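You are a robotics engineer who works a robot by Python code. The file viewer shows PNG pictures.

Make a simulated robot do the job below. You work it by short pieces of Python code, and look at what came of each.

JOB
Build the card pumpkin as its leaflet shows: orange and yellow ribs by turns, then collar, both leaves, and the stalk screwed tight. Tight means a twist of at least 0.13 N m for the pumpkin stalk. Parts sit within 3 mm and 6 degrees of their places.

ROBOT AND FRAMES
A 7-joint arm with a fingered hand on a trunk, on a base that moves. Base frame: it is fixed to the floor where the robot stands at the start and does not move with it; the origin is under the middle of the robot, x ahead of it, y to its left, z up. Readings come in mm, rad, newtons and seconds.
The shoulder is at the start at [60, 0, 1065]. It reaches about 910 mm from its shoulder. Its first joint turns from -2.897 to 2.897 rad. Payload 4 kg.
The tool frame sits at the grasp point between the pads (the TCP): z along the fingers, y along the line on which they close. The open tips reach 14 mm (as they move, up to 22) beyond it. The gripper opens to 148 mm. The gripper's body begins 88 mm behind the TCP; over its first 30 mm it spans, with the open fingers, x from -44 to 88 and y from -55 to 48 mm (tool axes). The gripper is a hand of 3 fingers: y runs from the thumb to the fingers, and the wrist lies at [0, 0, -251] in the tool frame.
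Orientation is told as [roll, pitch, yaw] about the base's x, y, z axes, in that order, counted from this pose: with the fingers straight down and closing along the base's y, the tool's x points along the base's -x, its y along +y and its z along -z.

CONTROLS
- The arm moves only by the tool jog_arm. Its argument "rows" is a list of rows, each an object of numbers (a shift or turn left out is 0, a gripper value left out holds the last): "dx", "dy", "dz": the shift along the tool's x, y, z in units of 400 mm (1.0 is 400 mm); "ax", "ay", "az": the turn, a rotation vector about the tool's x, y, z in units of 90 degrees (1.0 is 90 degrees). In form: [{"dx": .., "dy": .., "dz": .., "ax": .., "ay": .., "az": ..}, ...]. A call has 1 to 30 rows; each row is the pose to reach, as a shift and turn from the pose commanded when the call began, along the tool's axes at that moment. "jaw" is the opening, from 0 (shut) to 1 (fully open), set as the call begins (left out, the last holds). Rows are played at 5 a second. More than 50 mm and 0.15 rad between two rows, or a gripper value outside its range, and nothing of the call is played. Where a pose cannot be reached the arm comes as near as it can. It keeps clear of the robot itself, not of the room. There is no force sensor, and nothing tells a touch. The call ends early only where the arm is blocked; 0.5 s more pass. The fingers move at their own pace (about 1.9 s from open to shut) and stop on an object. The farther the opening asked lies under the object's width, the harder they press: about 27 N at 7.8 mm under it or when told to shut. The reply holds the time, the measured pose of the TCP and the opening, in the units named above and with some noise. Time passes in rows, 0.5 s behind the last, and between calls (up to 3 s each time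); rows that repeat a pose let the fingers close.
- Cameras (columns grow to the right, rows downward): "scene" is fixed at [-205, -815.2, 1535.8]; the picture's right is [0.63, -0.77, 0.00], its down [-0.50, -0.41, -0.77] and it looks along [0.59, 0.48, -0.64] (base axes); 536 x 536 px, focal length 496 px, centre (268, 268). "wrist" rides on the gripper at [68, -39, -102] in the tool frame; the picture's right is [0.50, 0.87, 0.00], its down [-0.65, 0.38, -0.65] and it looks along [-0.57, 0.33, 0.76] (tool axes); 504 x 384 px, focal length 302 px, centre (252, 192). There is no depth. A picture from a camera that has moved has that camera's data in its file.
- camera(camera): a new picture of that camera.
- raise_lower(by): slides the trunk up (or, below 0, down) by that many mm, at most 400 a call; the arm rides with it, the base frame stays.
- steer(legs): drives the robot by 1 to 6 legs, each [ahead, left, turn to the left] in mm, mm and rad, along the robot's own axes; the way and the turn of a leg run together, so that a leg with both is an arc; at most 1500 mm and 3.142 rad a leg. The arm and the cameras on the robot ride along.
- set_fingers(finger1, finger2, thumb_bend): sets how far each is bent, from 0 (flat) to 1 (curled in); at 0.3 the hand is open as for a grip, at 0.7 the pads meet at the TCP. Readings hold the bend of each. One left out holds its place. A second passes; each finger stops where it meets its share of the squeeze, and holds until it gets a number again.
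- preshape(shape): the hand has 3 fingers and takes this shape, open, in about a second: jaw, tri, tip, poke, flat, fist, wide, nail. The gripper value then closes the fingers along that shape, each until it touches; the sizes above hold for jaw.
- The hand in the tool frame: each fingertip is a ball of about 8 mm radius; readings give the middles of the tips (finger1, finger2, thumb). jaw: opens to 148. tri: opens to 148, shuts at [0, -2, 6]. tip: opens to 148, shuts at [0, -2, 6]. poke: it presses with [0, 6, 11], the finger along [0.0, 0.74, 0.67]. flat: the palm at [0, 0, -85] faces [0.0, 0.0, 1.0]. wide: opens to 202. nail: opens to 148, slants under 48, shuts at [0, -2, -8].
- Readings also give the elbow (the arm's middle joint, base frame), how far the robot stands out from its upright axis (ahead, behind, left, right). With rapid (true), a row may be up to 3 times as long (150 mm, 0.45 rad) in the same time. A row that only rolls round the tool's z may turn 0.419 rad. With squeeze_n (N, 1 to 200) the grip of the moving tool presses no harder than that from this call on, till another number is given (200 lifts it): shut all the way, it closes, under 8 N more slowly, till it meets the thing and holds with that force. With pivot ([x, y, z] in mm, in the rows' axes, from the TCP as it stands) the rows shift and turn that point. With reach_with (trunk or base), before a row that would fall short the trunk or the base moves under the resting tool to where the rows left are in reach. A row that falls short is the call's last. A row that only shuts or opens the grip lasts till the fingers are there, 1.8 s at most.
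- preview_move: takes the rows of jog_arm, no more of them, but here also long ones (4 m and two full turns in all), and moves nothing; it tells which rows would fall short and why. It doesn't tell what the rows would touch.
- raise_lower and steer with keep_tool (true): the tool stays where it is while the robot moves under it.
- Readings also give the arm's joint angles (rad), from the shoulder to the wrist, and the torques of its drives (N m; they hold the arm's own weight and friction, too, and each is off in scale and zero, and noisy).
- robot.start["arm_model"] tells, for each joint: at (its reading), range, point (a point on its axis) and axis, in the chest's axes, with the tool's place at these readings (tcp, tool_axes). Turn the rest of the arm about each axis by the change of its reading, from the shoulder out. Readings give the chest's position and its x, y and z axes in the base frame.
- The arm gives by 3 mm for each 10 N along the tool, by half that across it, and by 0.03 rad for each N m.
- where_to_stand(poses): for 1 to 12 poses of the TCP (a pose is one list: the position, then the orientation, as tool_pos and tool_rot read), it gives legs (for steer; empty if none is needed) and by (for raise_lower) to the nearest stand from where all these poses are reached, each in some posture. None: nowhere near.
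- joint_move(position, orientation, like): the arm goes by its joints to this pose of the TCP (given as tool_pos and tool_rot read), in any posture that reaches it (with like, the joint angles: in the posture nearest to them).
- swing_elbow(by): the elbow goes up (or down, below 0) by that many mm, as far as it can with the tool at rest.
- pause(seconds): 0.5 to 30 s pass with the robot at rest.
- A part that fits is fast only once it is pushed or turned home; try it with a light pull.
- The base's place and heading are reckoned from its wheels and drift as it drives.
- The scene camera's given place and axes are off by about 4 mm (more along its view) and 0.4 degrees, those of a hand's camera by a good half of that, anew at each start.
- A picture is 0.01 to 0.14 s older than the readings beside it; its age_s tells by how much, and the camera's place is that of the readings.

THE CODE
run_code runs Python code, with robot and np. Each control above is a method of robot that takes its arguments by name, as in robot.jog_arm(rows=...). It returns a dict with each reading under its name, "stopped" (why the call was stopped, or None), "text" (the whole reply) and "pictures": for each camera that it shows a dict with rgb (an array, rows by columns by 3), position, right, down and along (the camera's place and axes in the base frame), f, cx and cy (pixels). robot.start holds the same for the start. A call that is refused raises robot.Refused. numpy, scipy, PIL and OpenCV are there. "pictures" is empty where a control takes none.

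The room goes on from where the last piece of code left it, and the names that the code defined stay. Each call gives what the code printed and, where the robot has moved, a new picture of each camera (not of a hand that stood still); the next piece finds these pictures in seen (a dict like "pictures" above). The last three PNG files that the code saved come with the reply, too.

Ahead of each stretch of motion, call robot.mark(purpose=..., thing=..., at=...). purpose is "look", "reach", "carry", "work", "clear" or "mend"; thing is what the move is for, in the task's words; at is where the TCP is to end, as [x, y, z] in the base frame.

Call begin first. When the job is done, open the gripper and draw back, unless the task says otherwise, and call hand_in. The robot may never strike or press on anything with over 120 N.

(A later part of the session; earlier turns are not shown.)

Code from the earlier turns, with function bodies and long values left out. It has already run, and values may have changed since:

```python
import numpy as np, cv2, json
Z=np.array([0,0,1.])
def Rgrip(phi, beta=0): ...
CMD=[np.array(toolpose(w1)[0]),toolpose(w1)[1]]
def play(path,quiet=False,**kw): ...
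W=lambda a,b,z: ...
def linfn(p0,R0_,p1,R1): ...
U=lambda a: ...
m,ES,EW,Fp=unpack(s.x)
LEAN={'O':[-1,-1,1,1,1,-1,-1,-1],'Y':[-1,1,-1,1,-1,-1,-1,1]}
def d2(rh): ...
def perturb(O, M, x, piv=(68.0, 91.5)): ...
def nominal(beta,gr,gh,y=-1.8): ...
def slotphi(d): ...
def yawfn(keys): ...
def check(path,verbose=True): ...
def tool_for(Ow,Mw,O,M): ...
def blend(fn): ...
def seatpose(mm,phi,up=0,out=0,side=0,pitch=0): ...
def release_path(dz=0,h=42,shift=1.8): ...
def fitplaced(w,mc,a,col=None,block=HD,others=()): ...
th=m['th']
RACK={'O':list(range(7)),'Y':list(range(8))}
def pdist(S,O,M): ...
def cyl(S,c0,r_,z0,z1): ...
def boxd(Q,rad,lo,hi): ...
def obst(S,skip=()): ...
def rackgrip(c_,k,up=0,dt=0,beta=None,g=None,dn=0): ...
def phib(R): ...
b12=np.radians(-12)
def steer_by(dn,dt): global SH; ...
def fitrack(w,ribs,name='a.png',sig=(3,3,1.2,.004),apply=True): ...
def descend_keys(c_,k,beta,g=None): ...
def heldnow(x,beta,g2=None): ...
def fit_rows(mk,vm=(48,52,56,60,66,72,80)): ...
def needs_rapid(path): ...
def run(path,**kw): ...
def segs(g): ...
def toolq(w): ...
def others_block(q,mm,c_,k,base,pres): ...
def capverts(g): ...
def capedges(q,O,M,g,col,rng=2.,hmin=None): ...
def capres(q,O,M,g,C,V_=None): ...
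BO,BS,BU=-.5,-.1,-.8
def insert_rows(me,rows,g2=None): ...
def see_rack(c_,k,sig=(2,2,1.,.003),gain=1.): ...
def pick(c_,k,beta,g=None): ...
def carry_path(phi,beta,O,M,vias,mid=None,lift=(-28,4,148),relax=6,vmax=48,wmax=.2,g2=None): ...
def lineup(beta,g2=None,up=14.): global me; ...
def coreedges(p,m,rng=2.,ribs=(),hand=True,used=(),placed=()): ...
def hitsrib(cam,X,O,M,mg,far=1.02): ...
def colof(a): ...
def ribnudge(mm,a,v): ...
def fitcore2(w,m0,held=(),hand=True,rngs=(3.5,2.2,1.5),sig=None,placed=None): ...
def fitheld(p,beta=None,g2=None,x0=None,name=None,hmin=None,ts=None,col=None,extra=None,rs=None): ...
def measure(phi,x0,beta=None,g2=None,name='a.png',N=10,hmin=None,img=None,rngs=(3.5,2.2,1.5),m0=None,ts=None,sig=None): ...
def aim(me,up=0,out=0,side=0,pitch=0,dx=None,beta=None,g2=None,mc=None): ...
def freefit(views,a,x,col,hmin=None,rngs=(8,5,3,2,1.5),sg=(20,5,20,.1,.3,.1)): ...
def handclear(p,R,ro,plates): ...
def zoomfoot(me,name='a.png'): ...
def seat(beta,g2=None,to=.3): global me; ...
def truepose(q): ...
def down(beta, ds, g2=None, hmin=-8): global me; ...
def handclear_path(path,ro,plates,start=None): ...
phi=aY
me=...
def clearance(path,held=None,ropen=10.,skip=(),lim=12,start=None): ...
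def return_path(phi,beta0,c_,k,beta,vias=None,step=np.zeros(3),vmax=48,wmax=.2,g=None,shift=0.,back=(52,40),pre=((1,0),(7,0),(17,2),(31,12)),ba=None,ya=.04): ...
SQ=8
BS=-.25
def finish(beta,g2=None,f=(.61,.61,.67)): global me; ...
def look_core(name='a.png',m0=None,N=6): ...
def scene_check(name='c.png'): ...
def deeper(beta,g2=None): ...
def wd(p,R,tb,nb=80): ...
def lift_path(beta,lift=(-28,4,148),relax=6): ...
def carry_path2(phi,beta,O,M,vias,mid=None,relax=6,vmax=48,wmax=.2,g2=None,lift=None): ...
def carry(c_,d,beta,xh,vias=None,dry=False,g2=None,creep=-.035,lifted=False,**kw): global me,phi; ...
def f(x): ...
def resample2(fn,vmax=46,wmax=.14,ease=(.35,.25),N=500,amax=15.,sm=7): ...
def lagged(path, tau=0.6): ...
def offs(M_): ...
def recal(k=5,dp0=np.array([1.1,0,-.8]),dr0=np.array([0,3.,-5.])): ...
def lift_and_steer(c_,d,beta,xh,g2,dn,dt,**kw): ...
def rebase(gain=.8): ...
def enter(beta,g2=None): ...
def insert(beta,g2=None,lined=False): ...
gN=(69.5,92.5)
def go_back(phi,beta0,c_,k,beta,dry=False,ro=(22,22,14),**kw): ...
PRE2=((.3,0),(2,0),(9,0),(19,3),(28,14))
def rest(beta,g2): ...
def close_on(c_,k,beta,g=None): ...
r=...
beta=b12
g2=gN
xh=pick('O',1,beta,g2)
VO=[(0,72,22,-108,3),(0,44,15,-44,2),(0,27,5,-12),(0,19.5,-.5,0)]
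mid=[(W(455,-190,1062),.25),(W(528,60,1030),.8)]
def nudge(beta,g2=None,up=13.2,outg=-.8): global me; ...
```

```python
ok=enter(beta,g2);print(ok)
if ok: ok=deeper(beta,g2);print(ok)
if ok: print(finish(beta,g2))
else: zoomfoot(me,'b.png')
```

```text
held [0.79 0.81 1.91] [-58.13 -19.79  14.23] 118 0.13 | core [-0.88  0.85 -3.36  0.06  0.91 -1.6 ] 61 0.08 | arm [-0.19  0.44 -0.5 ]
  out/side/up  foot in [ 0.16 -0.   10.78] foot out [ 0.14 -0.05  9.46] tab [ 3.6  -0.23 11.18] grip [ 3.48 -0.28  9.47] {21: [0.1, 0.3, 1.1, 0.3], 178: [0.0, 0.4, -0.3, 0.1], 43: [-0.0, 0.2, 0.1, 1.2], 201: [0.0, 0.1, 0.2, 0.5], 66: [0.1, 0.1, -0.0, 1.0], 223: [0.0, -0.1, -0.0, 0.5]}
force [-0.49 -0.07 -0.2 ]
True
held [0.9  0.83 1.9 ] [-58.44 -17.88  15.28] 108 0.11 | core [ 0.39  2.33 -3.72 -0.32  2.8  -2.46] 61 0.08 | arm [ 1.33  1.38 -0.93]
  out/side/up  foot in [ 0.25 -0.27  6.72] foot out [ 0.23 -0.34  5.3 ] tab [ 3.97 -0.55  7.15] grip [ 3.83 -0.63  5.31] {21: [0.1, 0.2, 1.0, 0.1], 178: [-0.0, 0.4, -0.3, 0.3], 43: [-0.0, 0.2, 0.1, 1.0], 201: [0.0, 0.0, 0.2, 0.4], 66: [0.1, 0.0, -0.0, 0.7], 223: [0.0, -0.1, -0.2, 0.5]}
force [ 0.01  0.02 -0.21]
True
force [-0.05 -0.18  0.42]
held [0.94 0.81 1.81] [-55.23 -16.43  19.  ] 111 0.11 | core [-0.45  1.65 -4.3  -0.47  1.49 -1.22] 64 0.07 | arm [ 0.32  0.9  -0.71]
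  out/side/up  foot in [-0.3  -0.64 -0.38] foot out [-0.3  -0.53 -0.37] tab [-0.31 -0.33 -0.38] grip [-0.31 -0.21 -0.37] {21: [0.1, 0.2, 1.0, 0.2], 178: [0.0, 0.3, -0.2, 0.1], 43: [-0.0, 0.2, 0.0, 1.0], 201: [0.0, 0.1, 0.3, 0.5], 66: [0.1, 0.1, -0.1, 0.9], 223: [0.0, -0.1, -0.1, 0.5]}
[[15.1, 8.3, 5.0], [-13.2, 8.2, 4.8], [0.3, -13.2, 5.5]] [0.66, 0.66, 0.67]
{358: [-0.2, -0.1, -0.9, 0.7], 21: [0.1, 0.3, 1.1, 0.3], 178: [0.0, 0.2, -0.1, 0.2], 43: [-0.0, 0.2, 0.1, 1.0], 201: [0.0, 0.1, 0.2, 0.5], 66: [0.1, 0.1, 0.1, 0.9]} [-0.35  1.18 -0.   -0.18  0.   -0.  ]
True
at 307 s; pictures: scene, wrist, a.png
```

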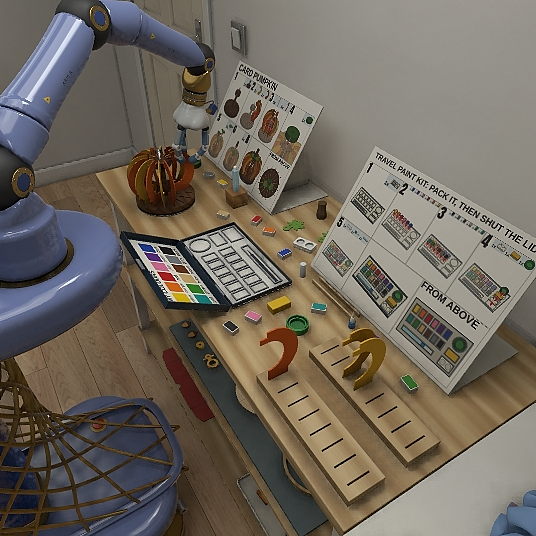

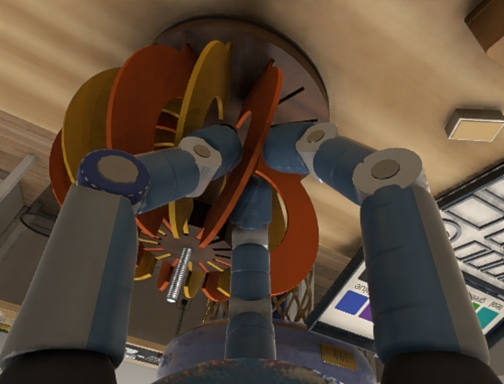

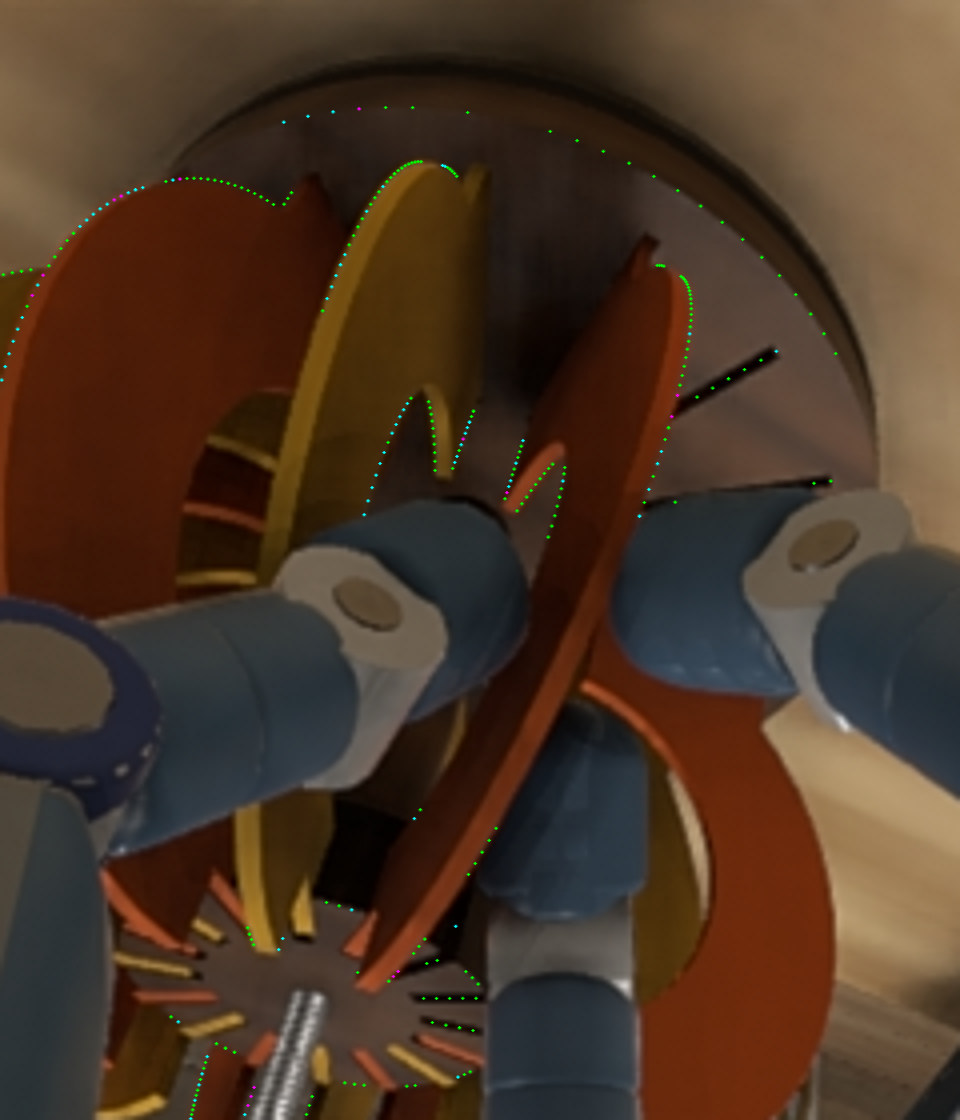

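```python
aL=slotphi(-69.4);pl=[seatpose(m,aL+np.pi/8,up=-1),seatpose(m,aL-np.pi/8,up=-1)]
for b in (-22,-28,-34,-40,-45):
    for g in ((70,93),(70,97),(73,93),(74,90),(72,95)):
        On,Mn=nominal(np.radians(b),*g);out=[]
        for lean in (0,-.05):
            O,M=perturb(On,Mn,np.array([0,.8,0,lean,0,0]),g)
            p,R=tool_for(*seatpose(m,aL,up=1),O,M)
            out.append([np.min(handclear(p,R,ro,pl),axis=1).tolist() for ro in ((8,8,9.5),(15,15,13.5))])
        pr,Rr=rackgrip('Y',2,beta=np.radians(b),g=g)
        # contact points of the two fingers on the rib, and their distance to the rib's edge
        Q=(np.array([[6.3,0,5.5],[-6,0,5.5]])-On)@Mn
        print(b,g,out,'edge',(-d2(Q[:,[0,2]])).round(1),'pick',[round(wd(pr,Rr,tb)) for tb in(-120,-160,-220,-300)],'put',[round(wd(p,R,tb)) for tb in(-120,-220,-300)])
```

```text
-22 (70, 93) [[[5.5, -2.8], [2.6, -6.4]], [[6.2, -4.0], [3.3, -7.7]]] edge [ 5.9 12. ] pick [630, 611, 586, 562] put [503, 563, 618]
-22 (70, 97) [[[6.6, -0.7], [3.7, -4.3]], [[7.2, -1.8], [4.3, -5.4]]] edge [3.6 9. ] pick [630, 611, 586, 562] put [503, 563, 618]
-22 (73, 93) [[[7.3, -1.2], [4.4, -4.9]], [[8.0, -2.5], [5.0, -6.2]]] edge [3.4 9.7] pick [633, 614, 589, 565] put [502, 562, 617]
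-22 (74, 90) [[[7.1, -1.8], [4.2, -6.0]], [[7.8, -3.0], [4.9, -7.4]]] edge [ 4.1 10.9] pick [633, 614, 590, 566] put [502, 561, 617]
-22 (72, 95) [[[7.2, -0.8], [4.3, -4.3]], [[7.9, -2.0], [5.0, -5.4]]] edge [3.2 9.1] pick [632, 613, 588, 564] put [503, 562, 618]
-28 (70, 93) [[[6.1, -0.8], [3.2, -4.3]], [[6.8, -2.0], [3.8, -5.4]]] edge [ 6.4 11.4] pick [651, 633, 609, 585] put [499, 555, 608]
-28 (70, 97) [[[7.1, 1.1], [4.1, -2.5]], [[7.7, 0.1], [4.6, -3.5]]] edge [4.2 8.3] pick [651, 633, 609, 585] put [499, 555, 608]
-28 (73, 93) [[[7.9, 0.8], [4.9, -2.8]], [[8.5, -0.4], [5.5, -4.0]]] edge [4.  9.1] pick [654, 635, 612, 588] put [498, 554, 607]
-28 (74, 90) [[[7.7, -0.1], [4.8, -3.8]], [[8.4, -1.3], [5.4, -5.0]]] edge [ 4.6 10.3] pick [655, 636, 613, 589] put [498, 554, 607]
-28 (72, 95) [[[7.8, 1.1], [4.8, -2.4]], [[8.4, 0.0], [5.3, -3.6]]] edge [3.7 8.5] pick [653, 634, 611, 587] put [499, 555, 608]
-34 (70, 93) [[[6.7, 0.9], [3.6, -2.5]], [[7.3, -0.2], [4.2, -3.6]]] edge [ 7.  10.7] pick [671, 654, 631, 608] put [496, 549, 600]
-34 (70, 97) [[[7.6, 2.7], [4.5, -0.7]], [[8.1, 1.6], [5.0, -1.8]]] edge [4.8 7.7] pick [671, 653, 631, 608] put [496, 549, 600]
-34 (73, 93) [[[8.4, 2.6], [5.4, -0.9]], [[9.0, 1.5], [5.9, -2.0]]] edge [4.5 8.5] pick [674, 656, 633, 611] put [496, 548, 599]
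-34 (74, 90) [[[8.3, 1.9], [5.3, -1.6]], [[9.0, 0.7], [5.9, -2.8]]] edge [5.1 9.7] pick [675, 657, 634, 612] put [496, 548, 599]
-34 (72, 95) [[[8.3, 3.0], [5.2, -0.6]], [[8.8, 1.9], [5.7, -1.7]]] edge [4.2 7.9] pick [673, 655, 632, 610] put [496, 549, 599]
-40 (70, 93) [[[7.1, 2.6], [4.0, -0.8]], [[7.8, 1.5], [4.6, -2.0]]] edge [ 7.6 10.1] pick [691, 674, 651, 629] put [496, 545, 594]
-40 (70, 97) [[[8.0, 4.1], [4.8, 0.7]], [[8.5, 3.2], [5.3, -0.3]]] edge [5.4 7.1] pick [691, 673, 651, 629] put [496, 545, 594]
-40 (73, 93) [[[8.8, 4.2], [5.8, 0.8]], [[9.3, 3.2], [6.2, -0.3]]] edge [5.1 7.8] pick [694, 676, 654, 632] put [496, 544, 593]
-40 (74, 90) [[[8.9, 3.6], [5.8, 0.3]], [[9.4, 2.4], [6.3, -0.9]]] edge [5.6 9.1] pick [695, 677, 655, 633] put [496, 544, 592]
-40 (72, 95) [[[8.7, 4.5], [5.5, 1.0]], [[9.2, 3.4], [6.0, 0.0]]] edge [4.8 7.3] pick [693, 675, 653, 631] put [496, 545, 593]
-45 (70, 93) [[[7.5, 3.8], [4.3, 0.6]], [[8.0, 2.7], [4.8, -0.5]]] edge [8.1 9.6] pick [706, 689, 668, 646] put [497, 543, 590]
-45 (70, 97) [[[8.2, 5.2], [5.0, 1.8]], [[8.7, 4.2], [5.5, 0.9]]] edge [5.9 6.6] pick [706, 689, 667, 646] put [496, 543, 590]
-45 (73, 93) [[[9.1, 5.4], [6.0, 2.1]], [[9.6, 4.4], [6.4, 1.0]]] edge [5.6 7.3] pick [709, 692, 671, 649] put [497, 543, 589]
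-45 (74, 90) [[[9.2, 5.0], [6.1, 1.6]], [[9.7, 3.9], [6.6, 0.4]]] edge [6.1 8.5] pick [710, 693, 672, 650] put [497, 543, 589]
-45 (72, 95) [[[8.9, 5.5], [5.7, 2.2]], [[9.4, 4.6], [6.2, 1.2]]] edge [5.4 6.7] pick [708, 691, 669, 648] put [497, 543, 589]
at 307 s; pictures: none, as the robot has not moved
```

```python
def leave(phi,beta0,shift=.5,pre=PRE2,back=(30,62,16),ba=None,ro=(22,22,14),thing='rib'):
    p0,R=CMD[0].copy(),CMD[1].copy();e=U(np.array(phi));y=-np.cross(Z,e);b=p0+y*shift
    P_=[(b+e*o+Z*u,R) for o,u in pre];a=b+e*back[0]+Z*back[1]+y*back[2]
    path=P_+resample2(linfn(*P_[-1],a,Rgrip(phi,beta0 if ba is None else ba)),vmax=40,wmax=.14,ease=(.5,.3))
    cl=clearance(path,ropen=ro,lim=10);c2=clearance(path[4:],ropen=ro,lim=10,start=path[3])
    bad=[a_ for a_,b_ in cl.items() if b_[0]<-1.5]+[a_ for a_,b_ in c2.items() if b_[0]<(1.2 if b_[1]<=1 else 7)]
    if bad or not check(path,False): print('NOT RUN',bad);return None
    robot.mark(purpose='clear',thing=thing,at=a.tolist());return run(path)
def to_hover(phi0,beta0,c_,k,beta,g,vias,dry=False,up=55):
    hov=rackgrip(c_,k,up,.025*LEAN[c_][k]*110-2,beta,g)[0];yaw=phi0-th
    keys=[(CMD[0],phi0,beta0)]+[(v[0],th+v[1]*yaw,beta+(beta0-beta)*v[1]+np.radians(v[2] if len(v)>2 else 0)) for v in vias]+[(hov,th,beta)]
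    path=fit_rows(lambda **q:resample2(blend(yawfn(keys)),ease=(.35,.25),**q));cl=clearance(path,ropen=(24,24,14),lim=20)
    if min([v[0] for v in cl.values()]+[99])<8 or not check(path,dry) or dry: print('NOT RUN');return path
    robot.mark(purpose='reach',thing=('orange' if c_=='O' else 'yellow')+' rib',at=rackgrip(c_,k,beta=beta,g=g)[0].tolist())
    r=run(path);print('at the rack',r['time_s'],r['joint angles']);return r
b7=np.radians(-7)
r=leave(phi,beta,shift=.2,ba=b7,thing='orange rib')
if r:
    cl=clearance([(CMD[0]+W(0,-95,0),CMD[1])],ropen=22,lim=40)
    if min([v[0] for v in cl.values()]+[99])>20:
        robot.mark(purpose='reach',thing='yellow rib',at=rackgrip('Y',3,beta=b12,g=gN)[0].tolist())
        steer_by(0,-95);rebase()
        r=to_hover(phi,b7,'Y',3,b12,gN,[(W(535,-60,1002),.6),(W(528,-340,998),.15,2)])
        if isinstance(r,dict): see_rack('Y',3,sig=(4,4,1.5,.004))
```

```text
clearances {'hand-hub': (9.0, 1), 'hand-P21': (-0.4, 1), 'hand-P358': (1.3, 4)}
clearances {'hand-P358': (3.8, 1)}
clearances {}
t 310.7 stopped None pos [590.5, -3.6, 980.6] rot [0.0, -0.128, 2.775] w 18.4 q [-0.735, 0.89, -0.407, 1.138, 0.386, 1.297, 1.92] chest [-14.3, -102.0, 1134.4]
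base [  20.11 -101.65    0.  ] -0.338
rebase [ 1.55 -1.1   0.31] [1.61 0.31 0.59] [2.09 5.44 0.14] [1.05 4.92 1.02]
clearances {}
at the rack 314.5 [0.429, 1.052, -0.504, 0.89, 0.297, 1.436, 0.78]
rack shift n,t,z [-1.67  0.29 -1.69] turn -2.8 leans {('Y', 2): -32.0, ('Y', 3): 27.0, ('O', 0): 46.0} [70, 100, 93]
in command space [-1.49 -0.09  0.84]
at 314 s; pictures: scene, wrist, c.png
```

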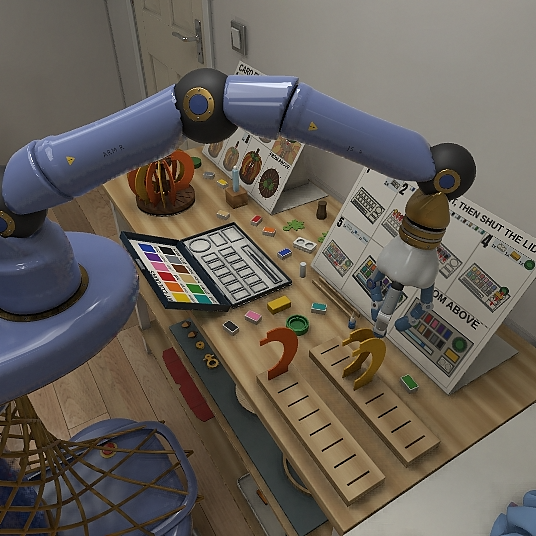

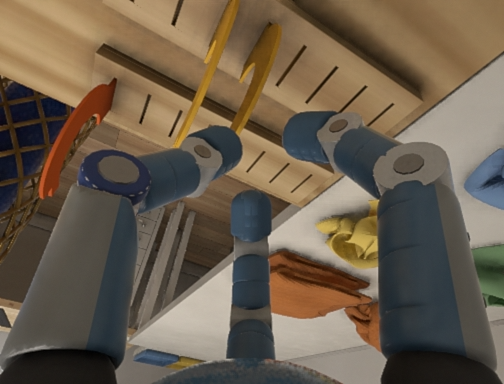

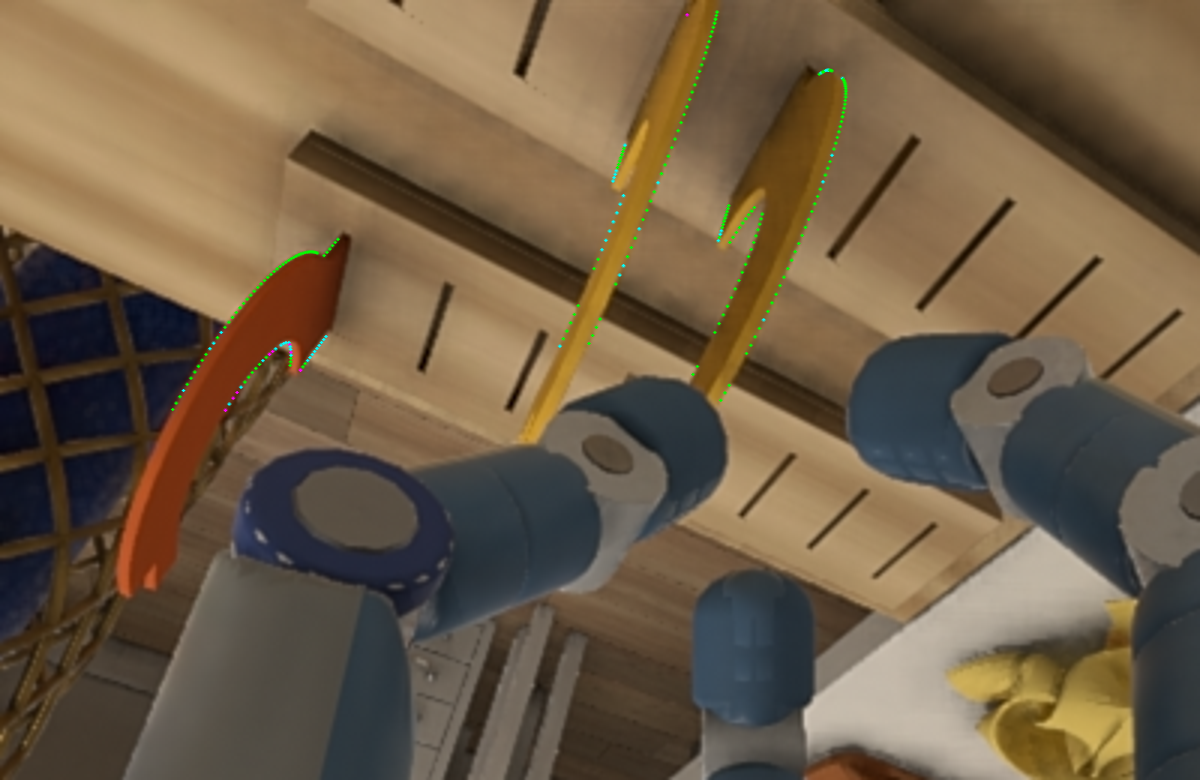

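```python
beta=b12;g2=gN
xh=pick('Y',3,beta,g2)
VO=[(0,72,56,-74,4),(0,44,27,-27,2),(0,27,8,-7),(0,19.5,-.5,0)]
mid=[(W(512,-240,1062),.25),(W(536,30,1030),.8)]
if np.abs(xh[:3]).max()<2.6 and np.abs(xh[3:]).max()<.06: me_=carry('Y',-24.4,beta,xh,g2=g2,creep=-.04,vias=VO,mid=mid,lift=(-16,22,147),relax=7)
```

```text
clearances {'hand-Y2': (-4.8, 5), 'hand-Y3': (2.4, 5)}
closed 2.5 [[5.8, 3.7, 4.8], [-5.8, 4.0, 4.6], [-0.1, -10.0, 6.9]] 317.9
held [-0.18  1.04  0.72] [-10.75  -2.9   -8.76] 125 0.11
clearances {'hand-Y2': (5.8, 1), 'rib-disc': (6.1, 26), 'rib-hub': (8.5, 26), 'rib-P358': (9.3, 26), 'hand-P358': (11.8, 26)}
clearances {'hand-Y2': (5.5, 1), 'rib-Y2': (9.7, 8), 'rib-disc': (6.2, 28), 'rib-hub': (8.6, 28), 'rib-P358': (9.4, 28), 'hand-P358': (11.9, 28)}
at the core 323.6 [-0.756, 0.991, -0.314, 1.068, 0.518, 1.253, 2.342]
held [0.29 0.77 0.97] [-54.8   -2.84 -11.72] 123 0.15 | core [-0.35  0.62 -2.15  0.17 -1.77 -1.54] 48 0.14 | arm [ 0.62  0.94 -1.37]
  out/side/up  foot in [ 0.8  -0.48 19.46] foot out [ 0.78 -0.2  18.13] tab [ 4.27  0.39 19.86] grip [ 4.14  0.73 18.14] {358: [-0.1, 0.1, -0.5, 0.6], 43: [0.1, 0.1, -0.1, 0.9], 178: [0.0, 0.0, 0.1, 0.3], 156: [-0.0, 0.3, -0.3, 0.1], 201: [0.0, -0.1, -0.2, -0.0], 21: [0.1, 0.1, 1.1, 0.6]}
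at 324 s; pictures: scene, wrist, b.png, a.png
```

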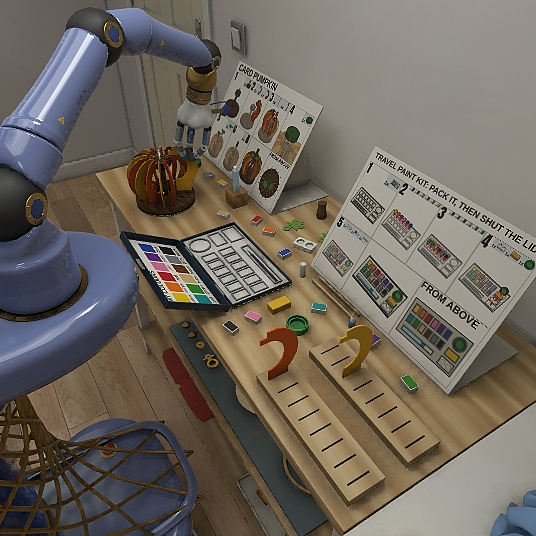

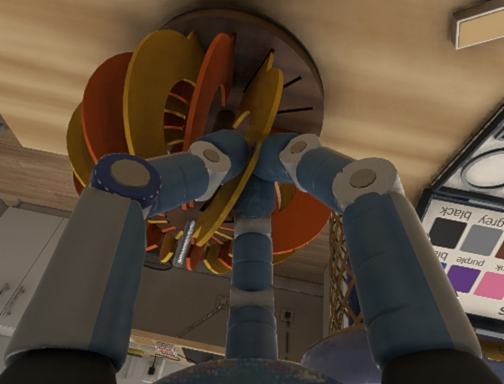

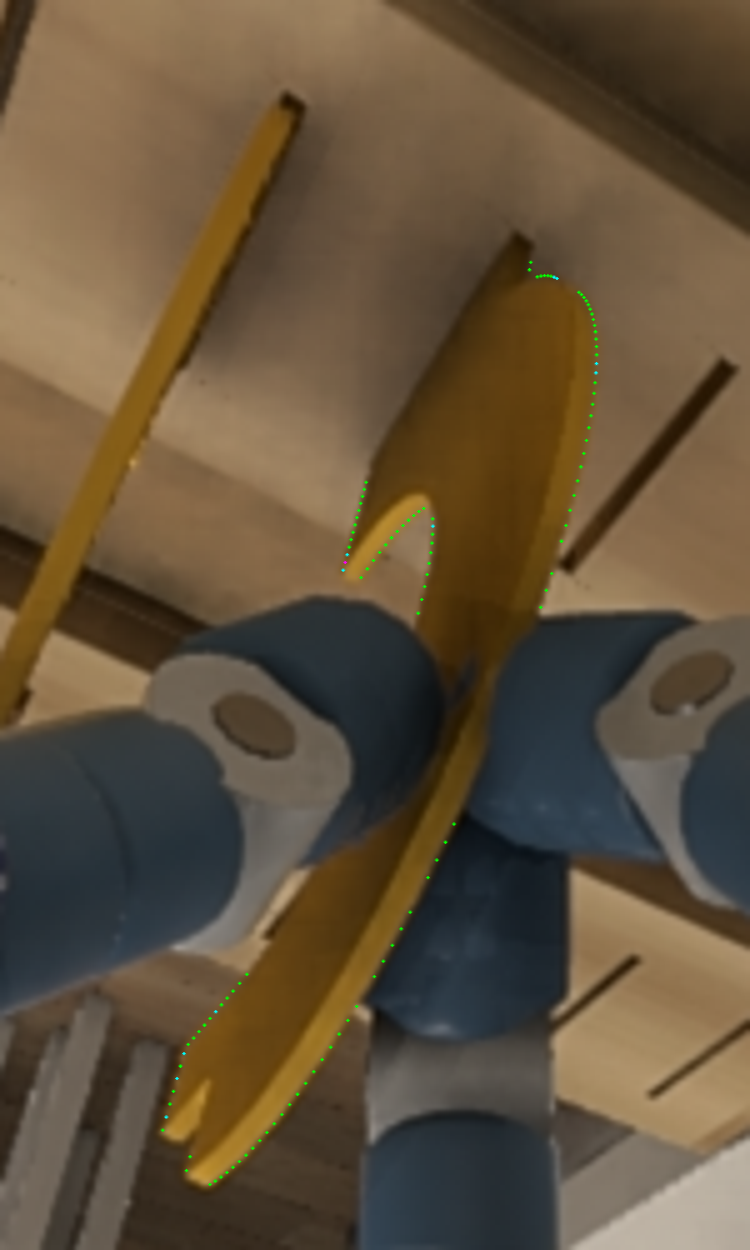

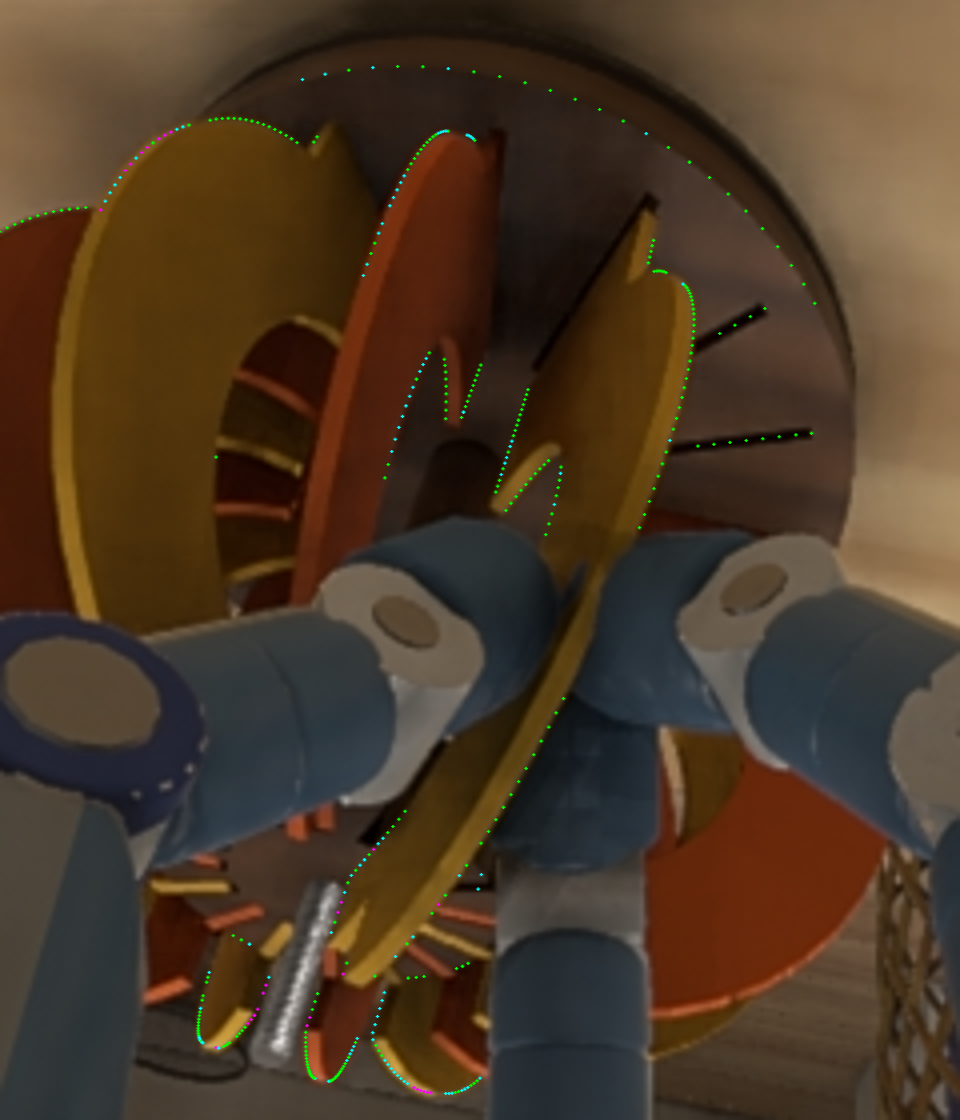

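```python
print(insert(beta,g2))
```

```text
held [0.42 0.77 0.93] [-54.94  -0.15 -11.51] 121 0.13 | core [-1.13  0.7  -3.55  0.22  0.43 -1.15] 53 0.1 | arm [-0.13  0.5  -1.5 ]
  out/side/up  foot in [-1.65 -0.55 15.63] foot out [-1.69 -0.64 13.89] tab [ 2.89 -0.58 16.13] grip [ 2.71 -0.69 13.88] {358: [-0.1, 0.0, -0.5, 0.7], 43: [0.1, 0.1, 0.0, 0.9], 156: [-0.0, 0.2, -0.1, 0.3], 178: [0.0, -0.0, 0.2, 0.4], 21: [0.1, 0.1, 1.0, 0.4], 201: [0.0, -0.1, -0.2, 0.2]}
held [0.44 0.78 0.93] [-55.24   0.36 -11.03] 120 0.12 | core [-0.26  0.72 -2.45 -0.14 -0.64 -1.93] 55 0.13 | arm [ 0.46  0.87 -1.5 ]
  out/side/up  foot in [-1.92 -0.19 14.74] foot out [-1.95 -0.26 12.95] tab [ 2.76 -0.18 15.26] grip [ 2.58 -0.27 12.94] {358: [-0.1, 0.1, -0.5, 0.7], 43: [0.1, 0.1, -0.0, 1.0], 178: [0.0, 0.1, 0.2, 0.4], 156: [-0.0, 0.2, -0.1, 0.3], 21: [0.1, 0.1, 1.1, 0.6], 201: [0.0, -0.1, -0.1, 0.1]}
held [0.53 0.77 0.83] [-55.9    2.35 -10.02] 120 0.16 | core [-0.62 -1.13 -0.94  0.53  0.82 -1.7 ] 59 0.09 | arm [ 0.69 -0.8  -0.93]
  out/side/up  foot in [-0.65 -0.02 11.08] foot out [-0.69 -0.05  9.26] tab [ 4.11  0.06 11.61] grip [3.92 0.02 9.25] {358: [-0.0, 0.2, -0.4, 0.8], 156: [0.0, 0.2, -0.1, 0.2], 43: [0.1, 0.1, 0.0, 1.1], 178: [0.0, 0.1, 0.2, 0.4], 21: [0.1, 0.1, 1.0, 0.5], 201: [0.0, -0.1, -0.1, 0.1]}
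force [-0.09 -0.1   0.07]
held [0.54 0.8  0.91] [-51.48  10.17 -21.79] 118 0.1 | core [ 0.25  0.22 -2.22  0.58  0.52 -2.77] 59 0.11 | arm [ 0.86 -0.11 -0.75]
  out/side/up  foot in [-1.58 -0.14  7.66] foot out [-1.64 -0.61  5.49] tab [ 4.08 -0.42  8.26] grip [ 3.85 -1.02  5.45] {358: [-0.0, 0.1, -0.4, 0.8], 43: [0.1, 0.1, 0.1, 1.1], 178: [0.0, 0.0, 0.2, 0.5], 156: [-0.0, 0.2, -0.2, -0.1], 201: [0.0, -0.1, -0.0, 0.2], 21: [0.1, 0.1, 0.9, 0.4]}
force [0.3  0.4  0.26]
force [-0.24  0.17 -0.5 ]
held [0.48 0.75 0.82] [-53.    -1.06  -8.84] 109 0.13 | core [-0.76  0.84 -0.12 -0.12  1.78 -1.84] 59 0.1 | arm [ 0.07  1.47 -1.3 ]
  out/side/up  foot in [ 0.1  -0.87 -0.8 ] foot out [ 0.1  -0.17 -0.42] tab [-0.91 -0.69 -0.94] grip [-0.9   0.21 -0.44] {358: [0.0, 0.2, -0.4, 0.8], 178: [0.1, 0.2, 0.3, 0.3], 43: [0.1, 0.1, -0.0, 1.3], 156: [-0.0, 0.3, -0.2, 0.1], 21: [0.1, 0.2, 1.2, 0.9], 201: [0.0, -0.0, 0.1, 0.2]}
[[14.5, 7.3, 5.1], [-13.5, 7.5, 5.3], [0.0, -14.5, 5.9]] [0.66, 0.66, 0.67]
{336: [-0.2, -0.1, 0.4, 0.2], 358: [0.1, 0.2, -0.4, 0.9], 178: [0.1, 0.2, 0.3, 0.3], 43: [0.1, 0.1, -0.0, 1.3], 21: [0.1, 0.2, 1.1, 0.9], 201: [0.0, -0.0, 0.1, 0.2]} [-0.7   0.92  0.   -0.16  0.   -0.  ]
True
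at 329 s; pictures: scene, wrist, a.png
```

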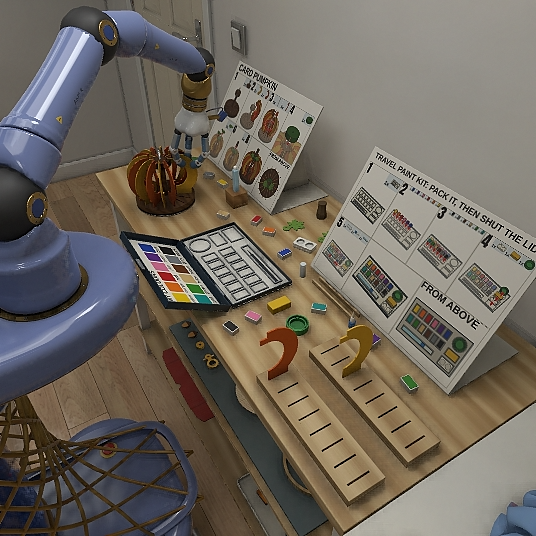

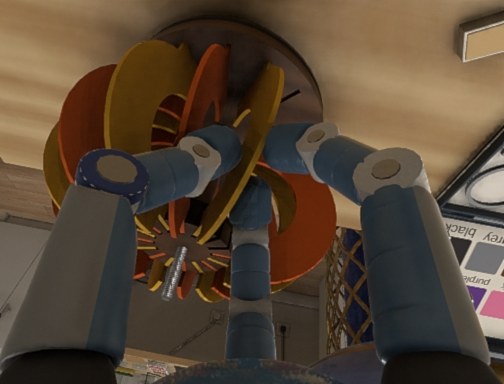

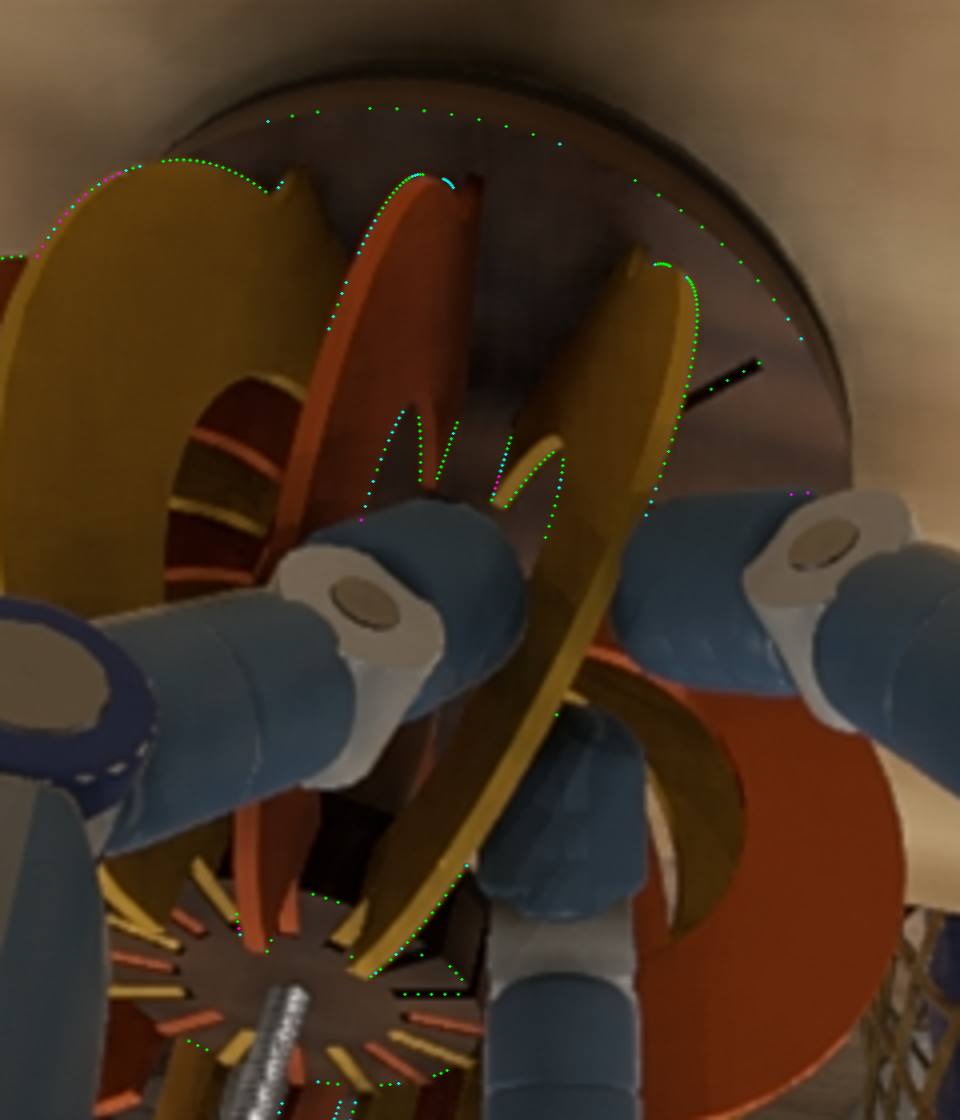

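```python
aO=slotphi(-46.9);pl=[seatpose(m,aO+np.pi/8,up=-1),seatpose(m,aO-np.pi/4,up=-1)]
for b in (-12,-18):
    On,Mn=nominal(np.radians(b),*gN)
    for lean in (0,-.06,-.11):
        O,M=perturb(On,Mn,np.array([0,.8,1,lean,0,0]),gN);p,R=tool_for(*seatpose(m,aO,up=0),O,M)
        print(b,lean,[np.min(handclear(p,R,ro,pl),axis=1).tolist() for ro in ((8,8,9.5),(20,20,14),(24.5,24.5,14))],round(wd(p,R,-101)))
b16=np.radians(-16)
r=go_back(phi,beta,'O',0,b16,g=gN,ro=(22,22,14.4),shift=.4,pre=PRE2,back=(38,52,12),ba=np.radians(-9),vias=[(W(525,100,1000),.75,1),(W(435,-220,996),.17,1)])
if isinstance(r,dict): see_rack('O',0,sig=(2,2,1.,.003));scene_check('a.png')
```

```text
-12 0 [[2.9, 11.3], [-0.1, 3.2], [-0.1, -0.2]] 562
-12 -0.06 [[4.1, 9.7], [1.0, 1.5], [1.0, -1.5]] 548
-12 -0.11 [[4.9, 8.3], [1.7, 0.3], [1.7, -3.0]] 535
-18 0 [[3.9, 14.5], [0.8, 6.0], [0.8, 2.7]] 567
-18 -0.06 [[4.9, 12.9], [1.7, 4.6], [1.7, 1.3]] 552
-18 -0.11 [[5.7, 11.5], [2.4, 3.5], [2.4, -0.0]] 540
clearances {'hand-P358': (-0.0, 1), 'hand-P336': (0.8, 4)}
clearances {'hand-P336': (4.6, 1)}
clearances {}
at the rack 334.2 [0.173, 0.663, -0.588, 1.696, 0.195, 1.105, 0.77]
rack shift n,t,z [ 1.52 -0.03 -0.83] turn 1.7 leans {('O', 0): 43.0} [110]
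in command space [0.95 0.14 0.22]
at 334 s; pictures: scene, wrist, c.png, a.png
```

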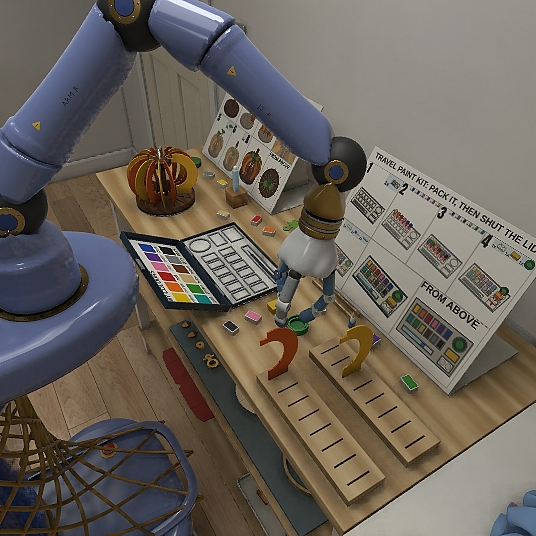

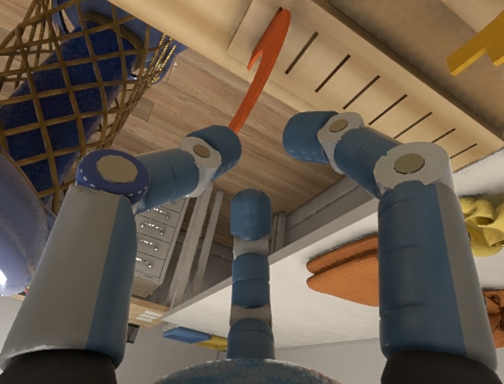

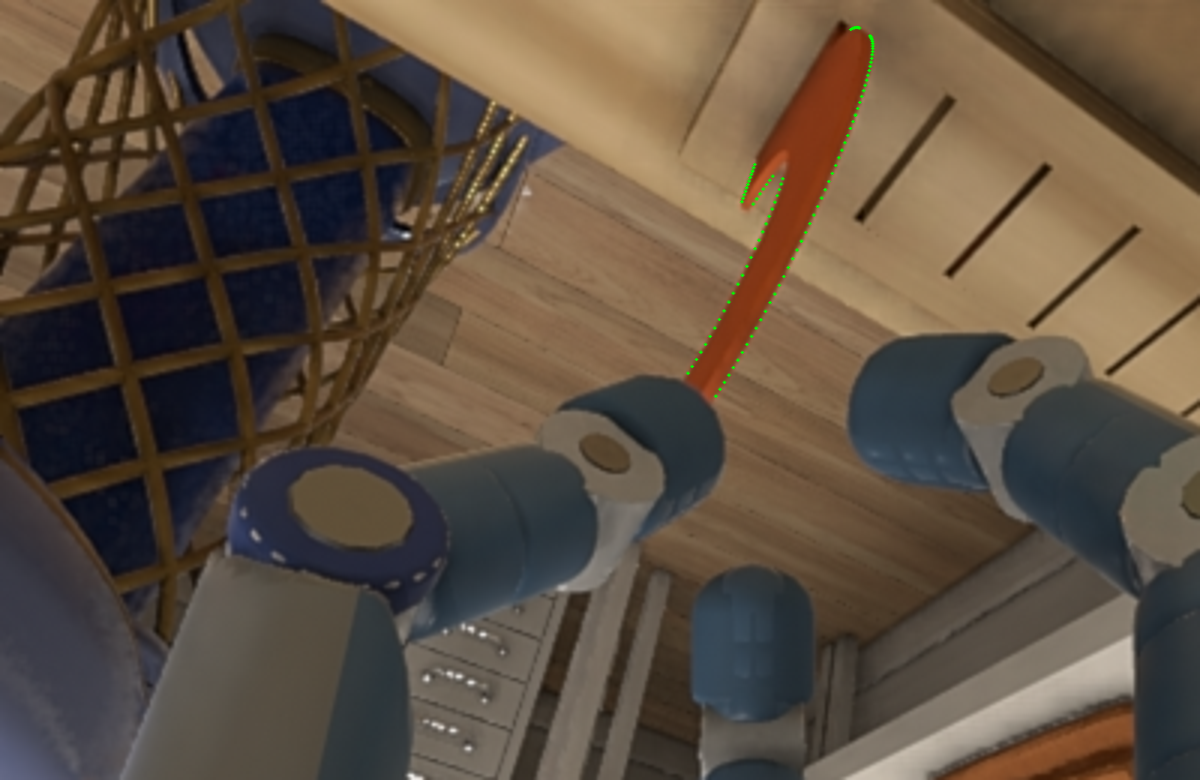

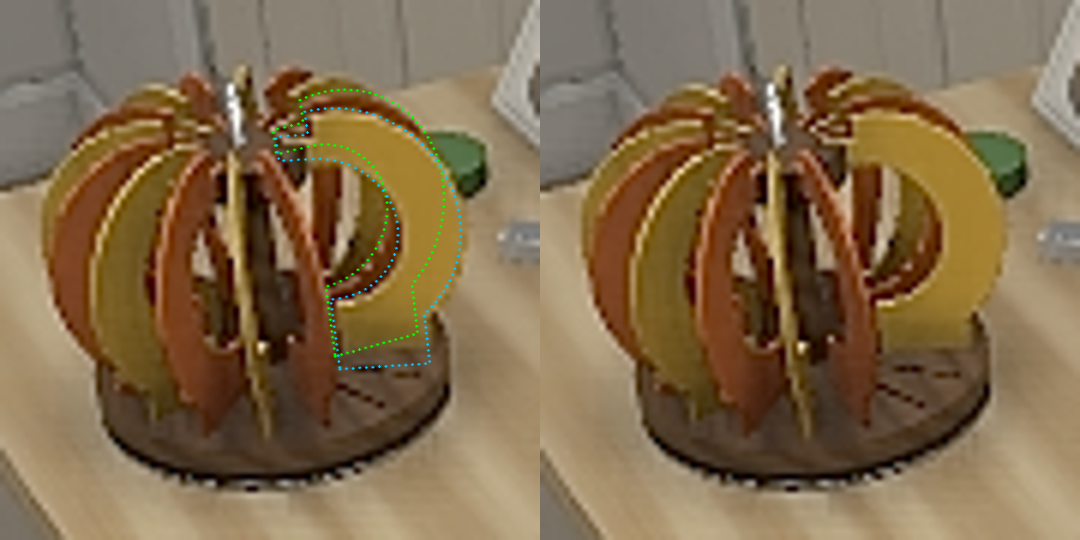

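```python
beta=b16;g2=gN
xh=pick('O',0,beta,g2)
VO=[(0,68,84,-34,4),(0,42,36,-11,2),(0,26,10,-3),(0,19.5,-.5,0)]
mid=[(W(462,-190,1058),.25),(W(520,20,1028),.78)]
if np.abs(xh[:3]).max()<2.6 and np.abs(xh[3:]).max()<.06: me_=carry('O',-46.9,beta,xh,g2=g2,creep=-.04,vias=VO,mid=mid,lift=(0,40,132),relax=5)
```

```text
clearances {'hand-O0': (2.2, 5)}
closed 1.0 [[5.9, 3.5, 5.9], [-6.1, 4.2, 4.9], [0.0, -8.8, 6.1]] 337.2
held [0.86 0.88 0.8 ] [-11.26  -0.48  -0.58] 128 0.1
clearances {'rib-table': (11.2, 20), 'rib-disc': (6.1, 23), 'rib-P336': (9.3, 23), 'rib-hub': (8.5, 23), 'hand-P336': (11.3, 23)}
clearances {'rib-table': (10.9, 20), 'rib-disc': (6.2, 25), 'rib-P336': (9.3, 25), 'rib-hub': (8.6, 25), 'hand-P336': (11.4, 25)}
at the core 342.2 [-0.771, 0.852, -0.365, 1.379, 0.679, 1.087, 2.529]
held [1.77 0.68 0.98] [-35.1   -4.32  -6.79] 122 0.14 | core [-1.15  0.39 -2.49 -0.09 -0.35  0.65] 26 0.21 | arm [-0.75 -0.05 -1.29]
  out/side/up  foot in [ 1.27  0.75 19.72] foot out [ 1.24  0.86 18.35] tab [ 4.84 -0.32 20.13] grip [ 4.71 -0.14 18.35] {336: [0.0, 0.1, 0.8, 0.1], 358: [0.1, 0.0, -0.7, 0.6], 133: [-0.0, 0.1, -0.0, 0.1], 156: [0.0, 0.1, 0.2, 0.0], 21: [0.0, 0.1, 1.1, 0.8], 178: [0.0, -0.0, 0.1, 0.1]}
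at 342 s; pictures: scene, wrist, b.png, a.png
```

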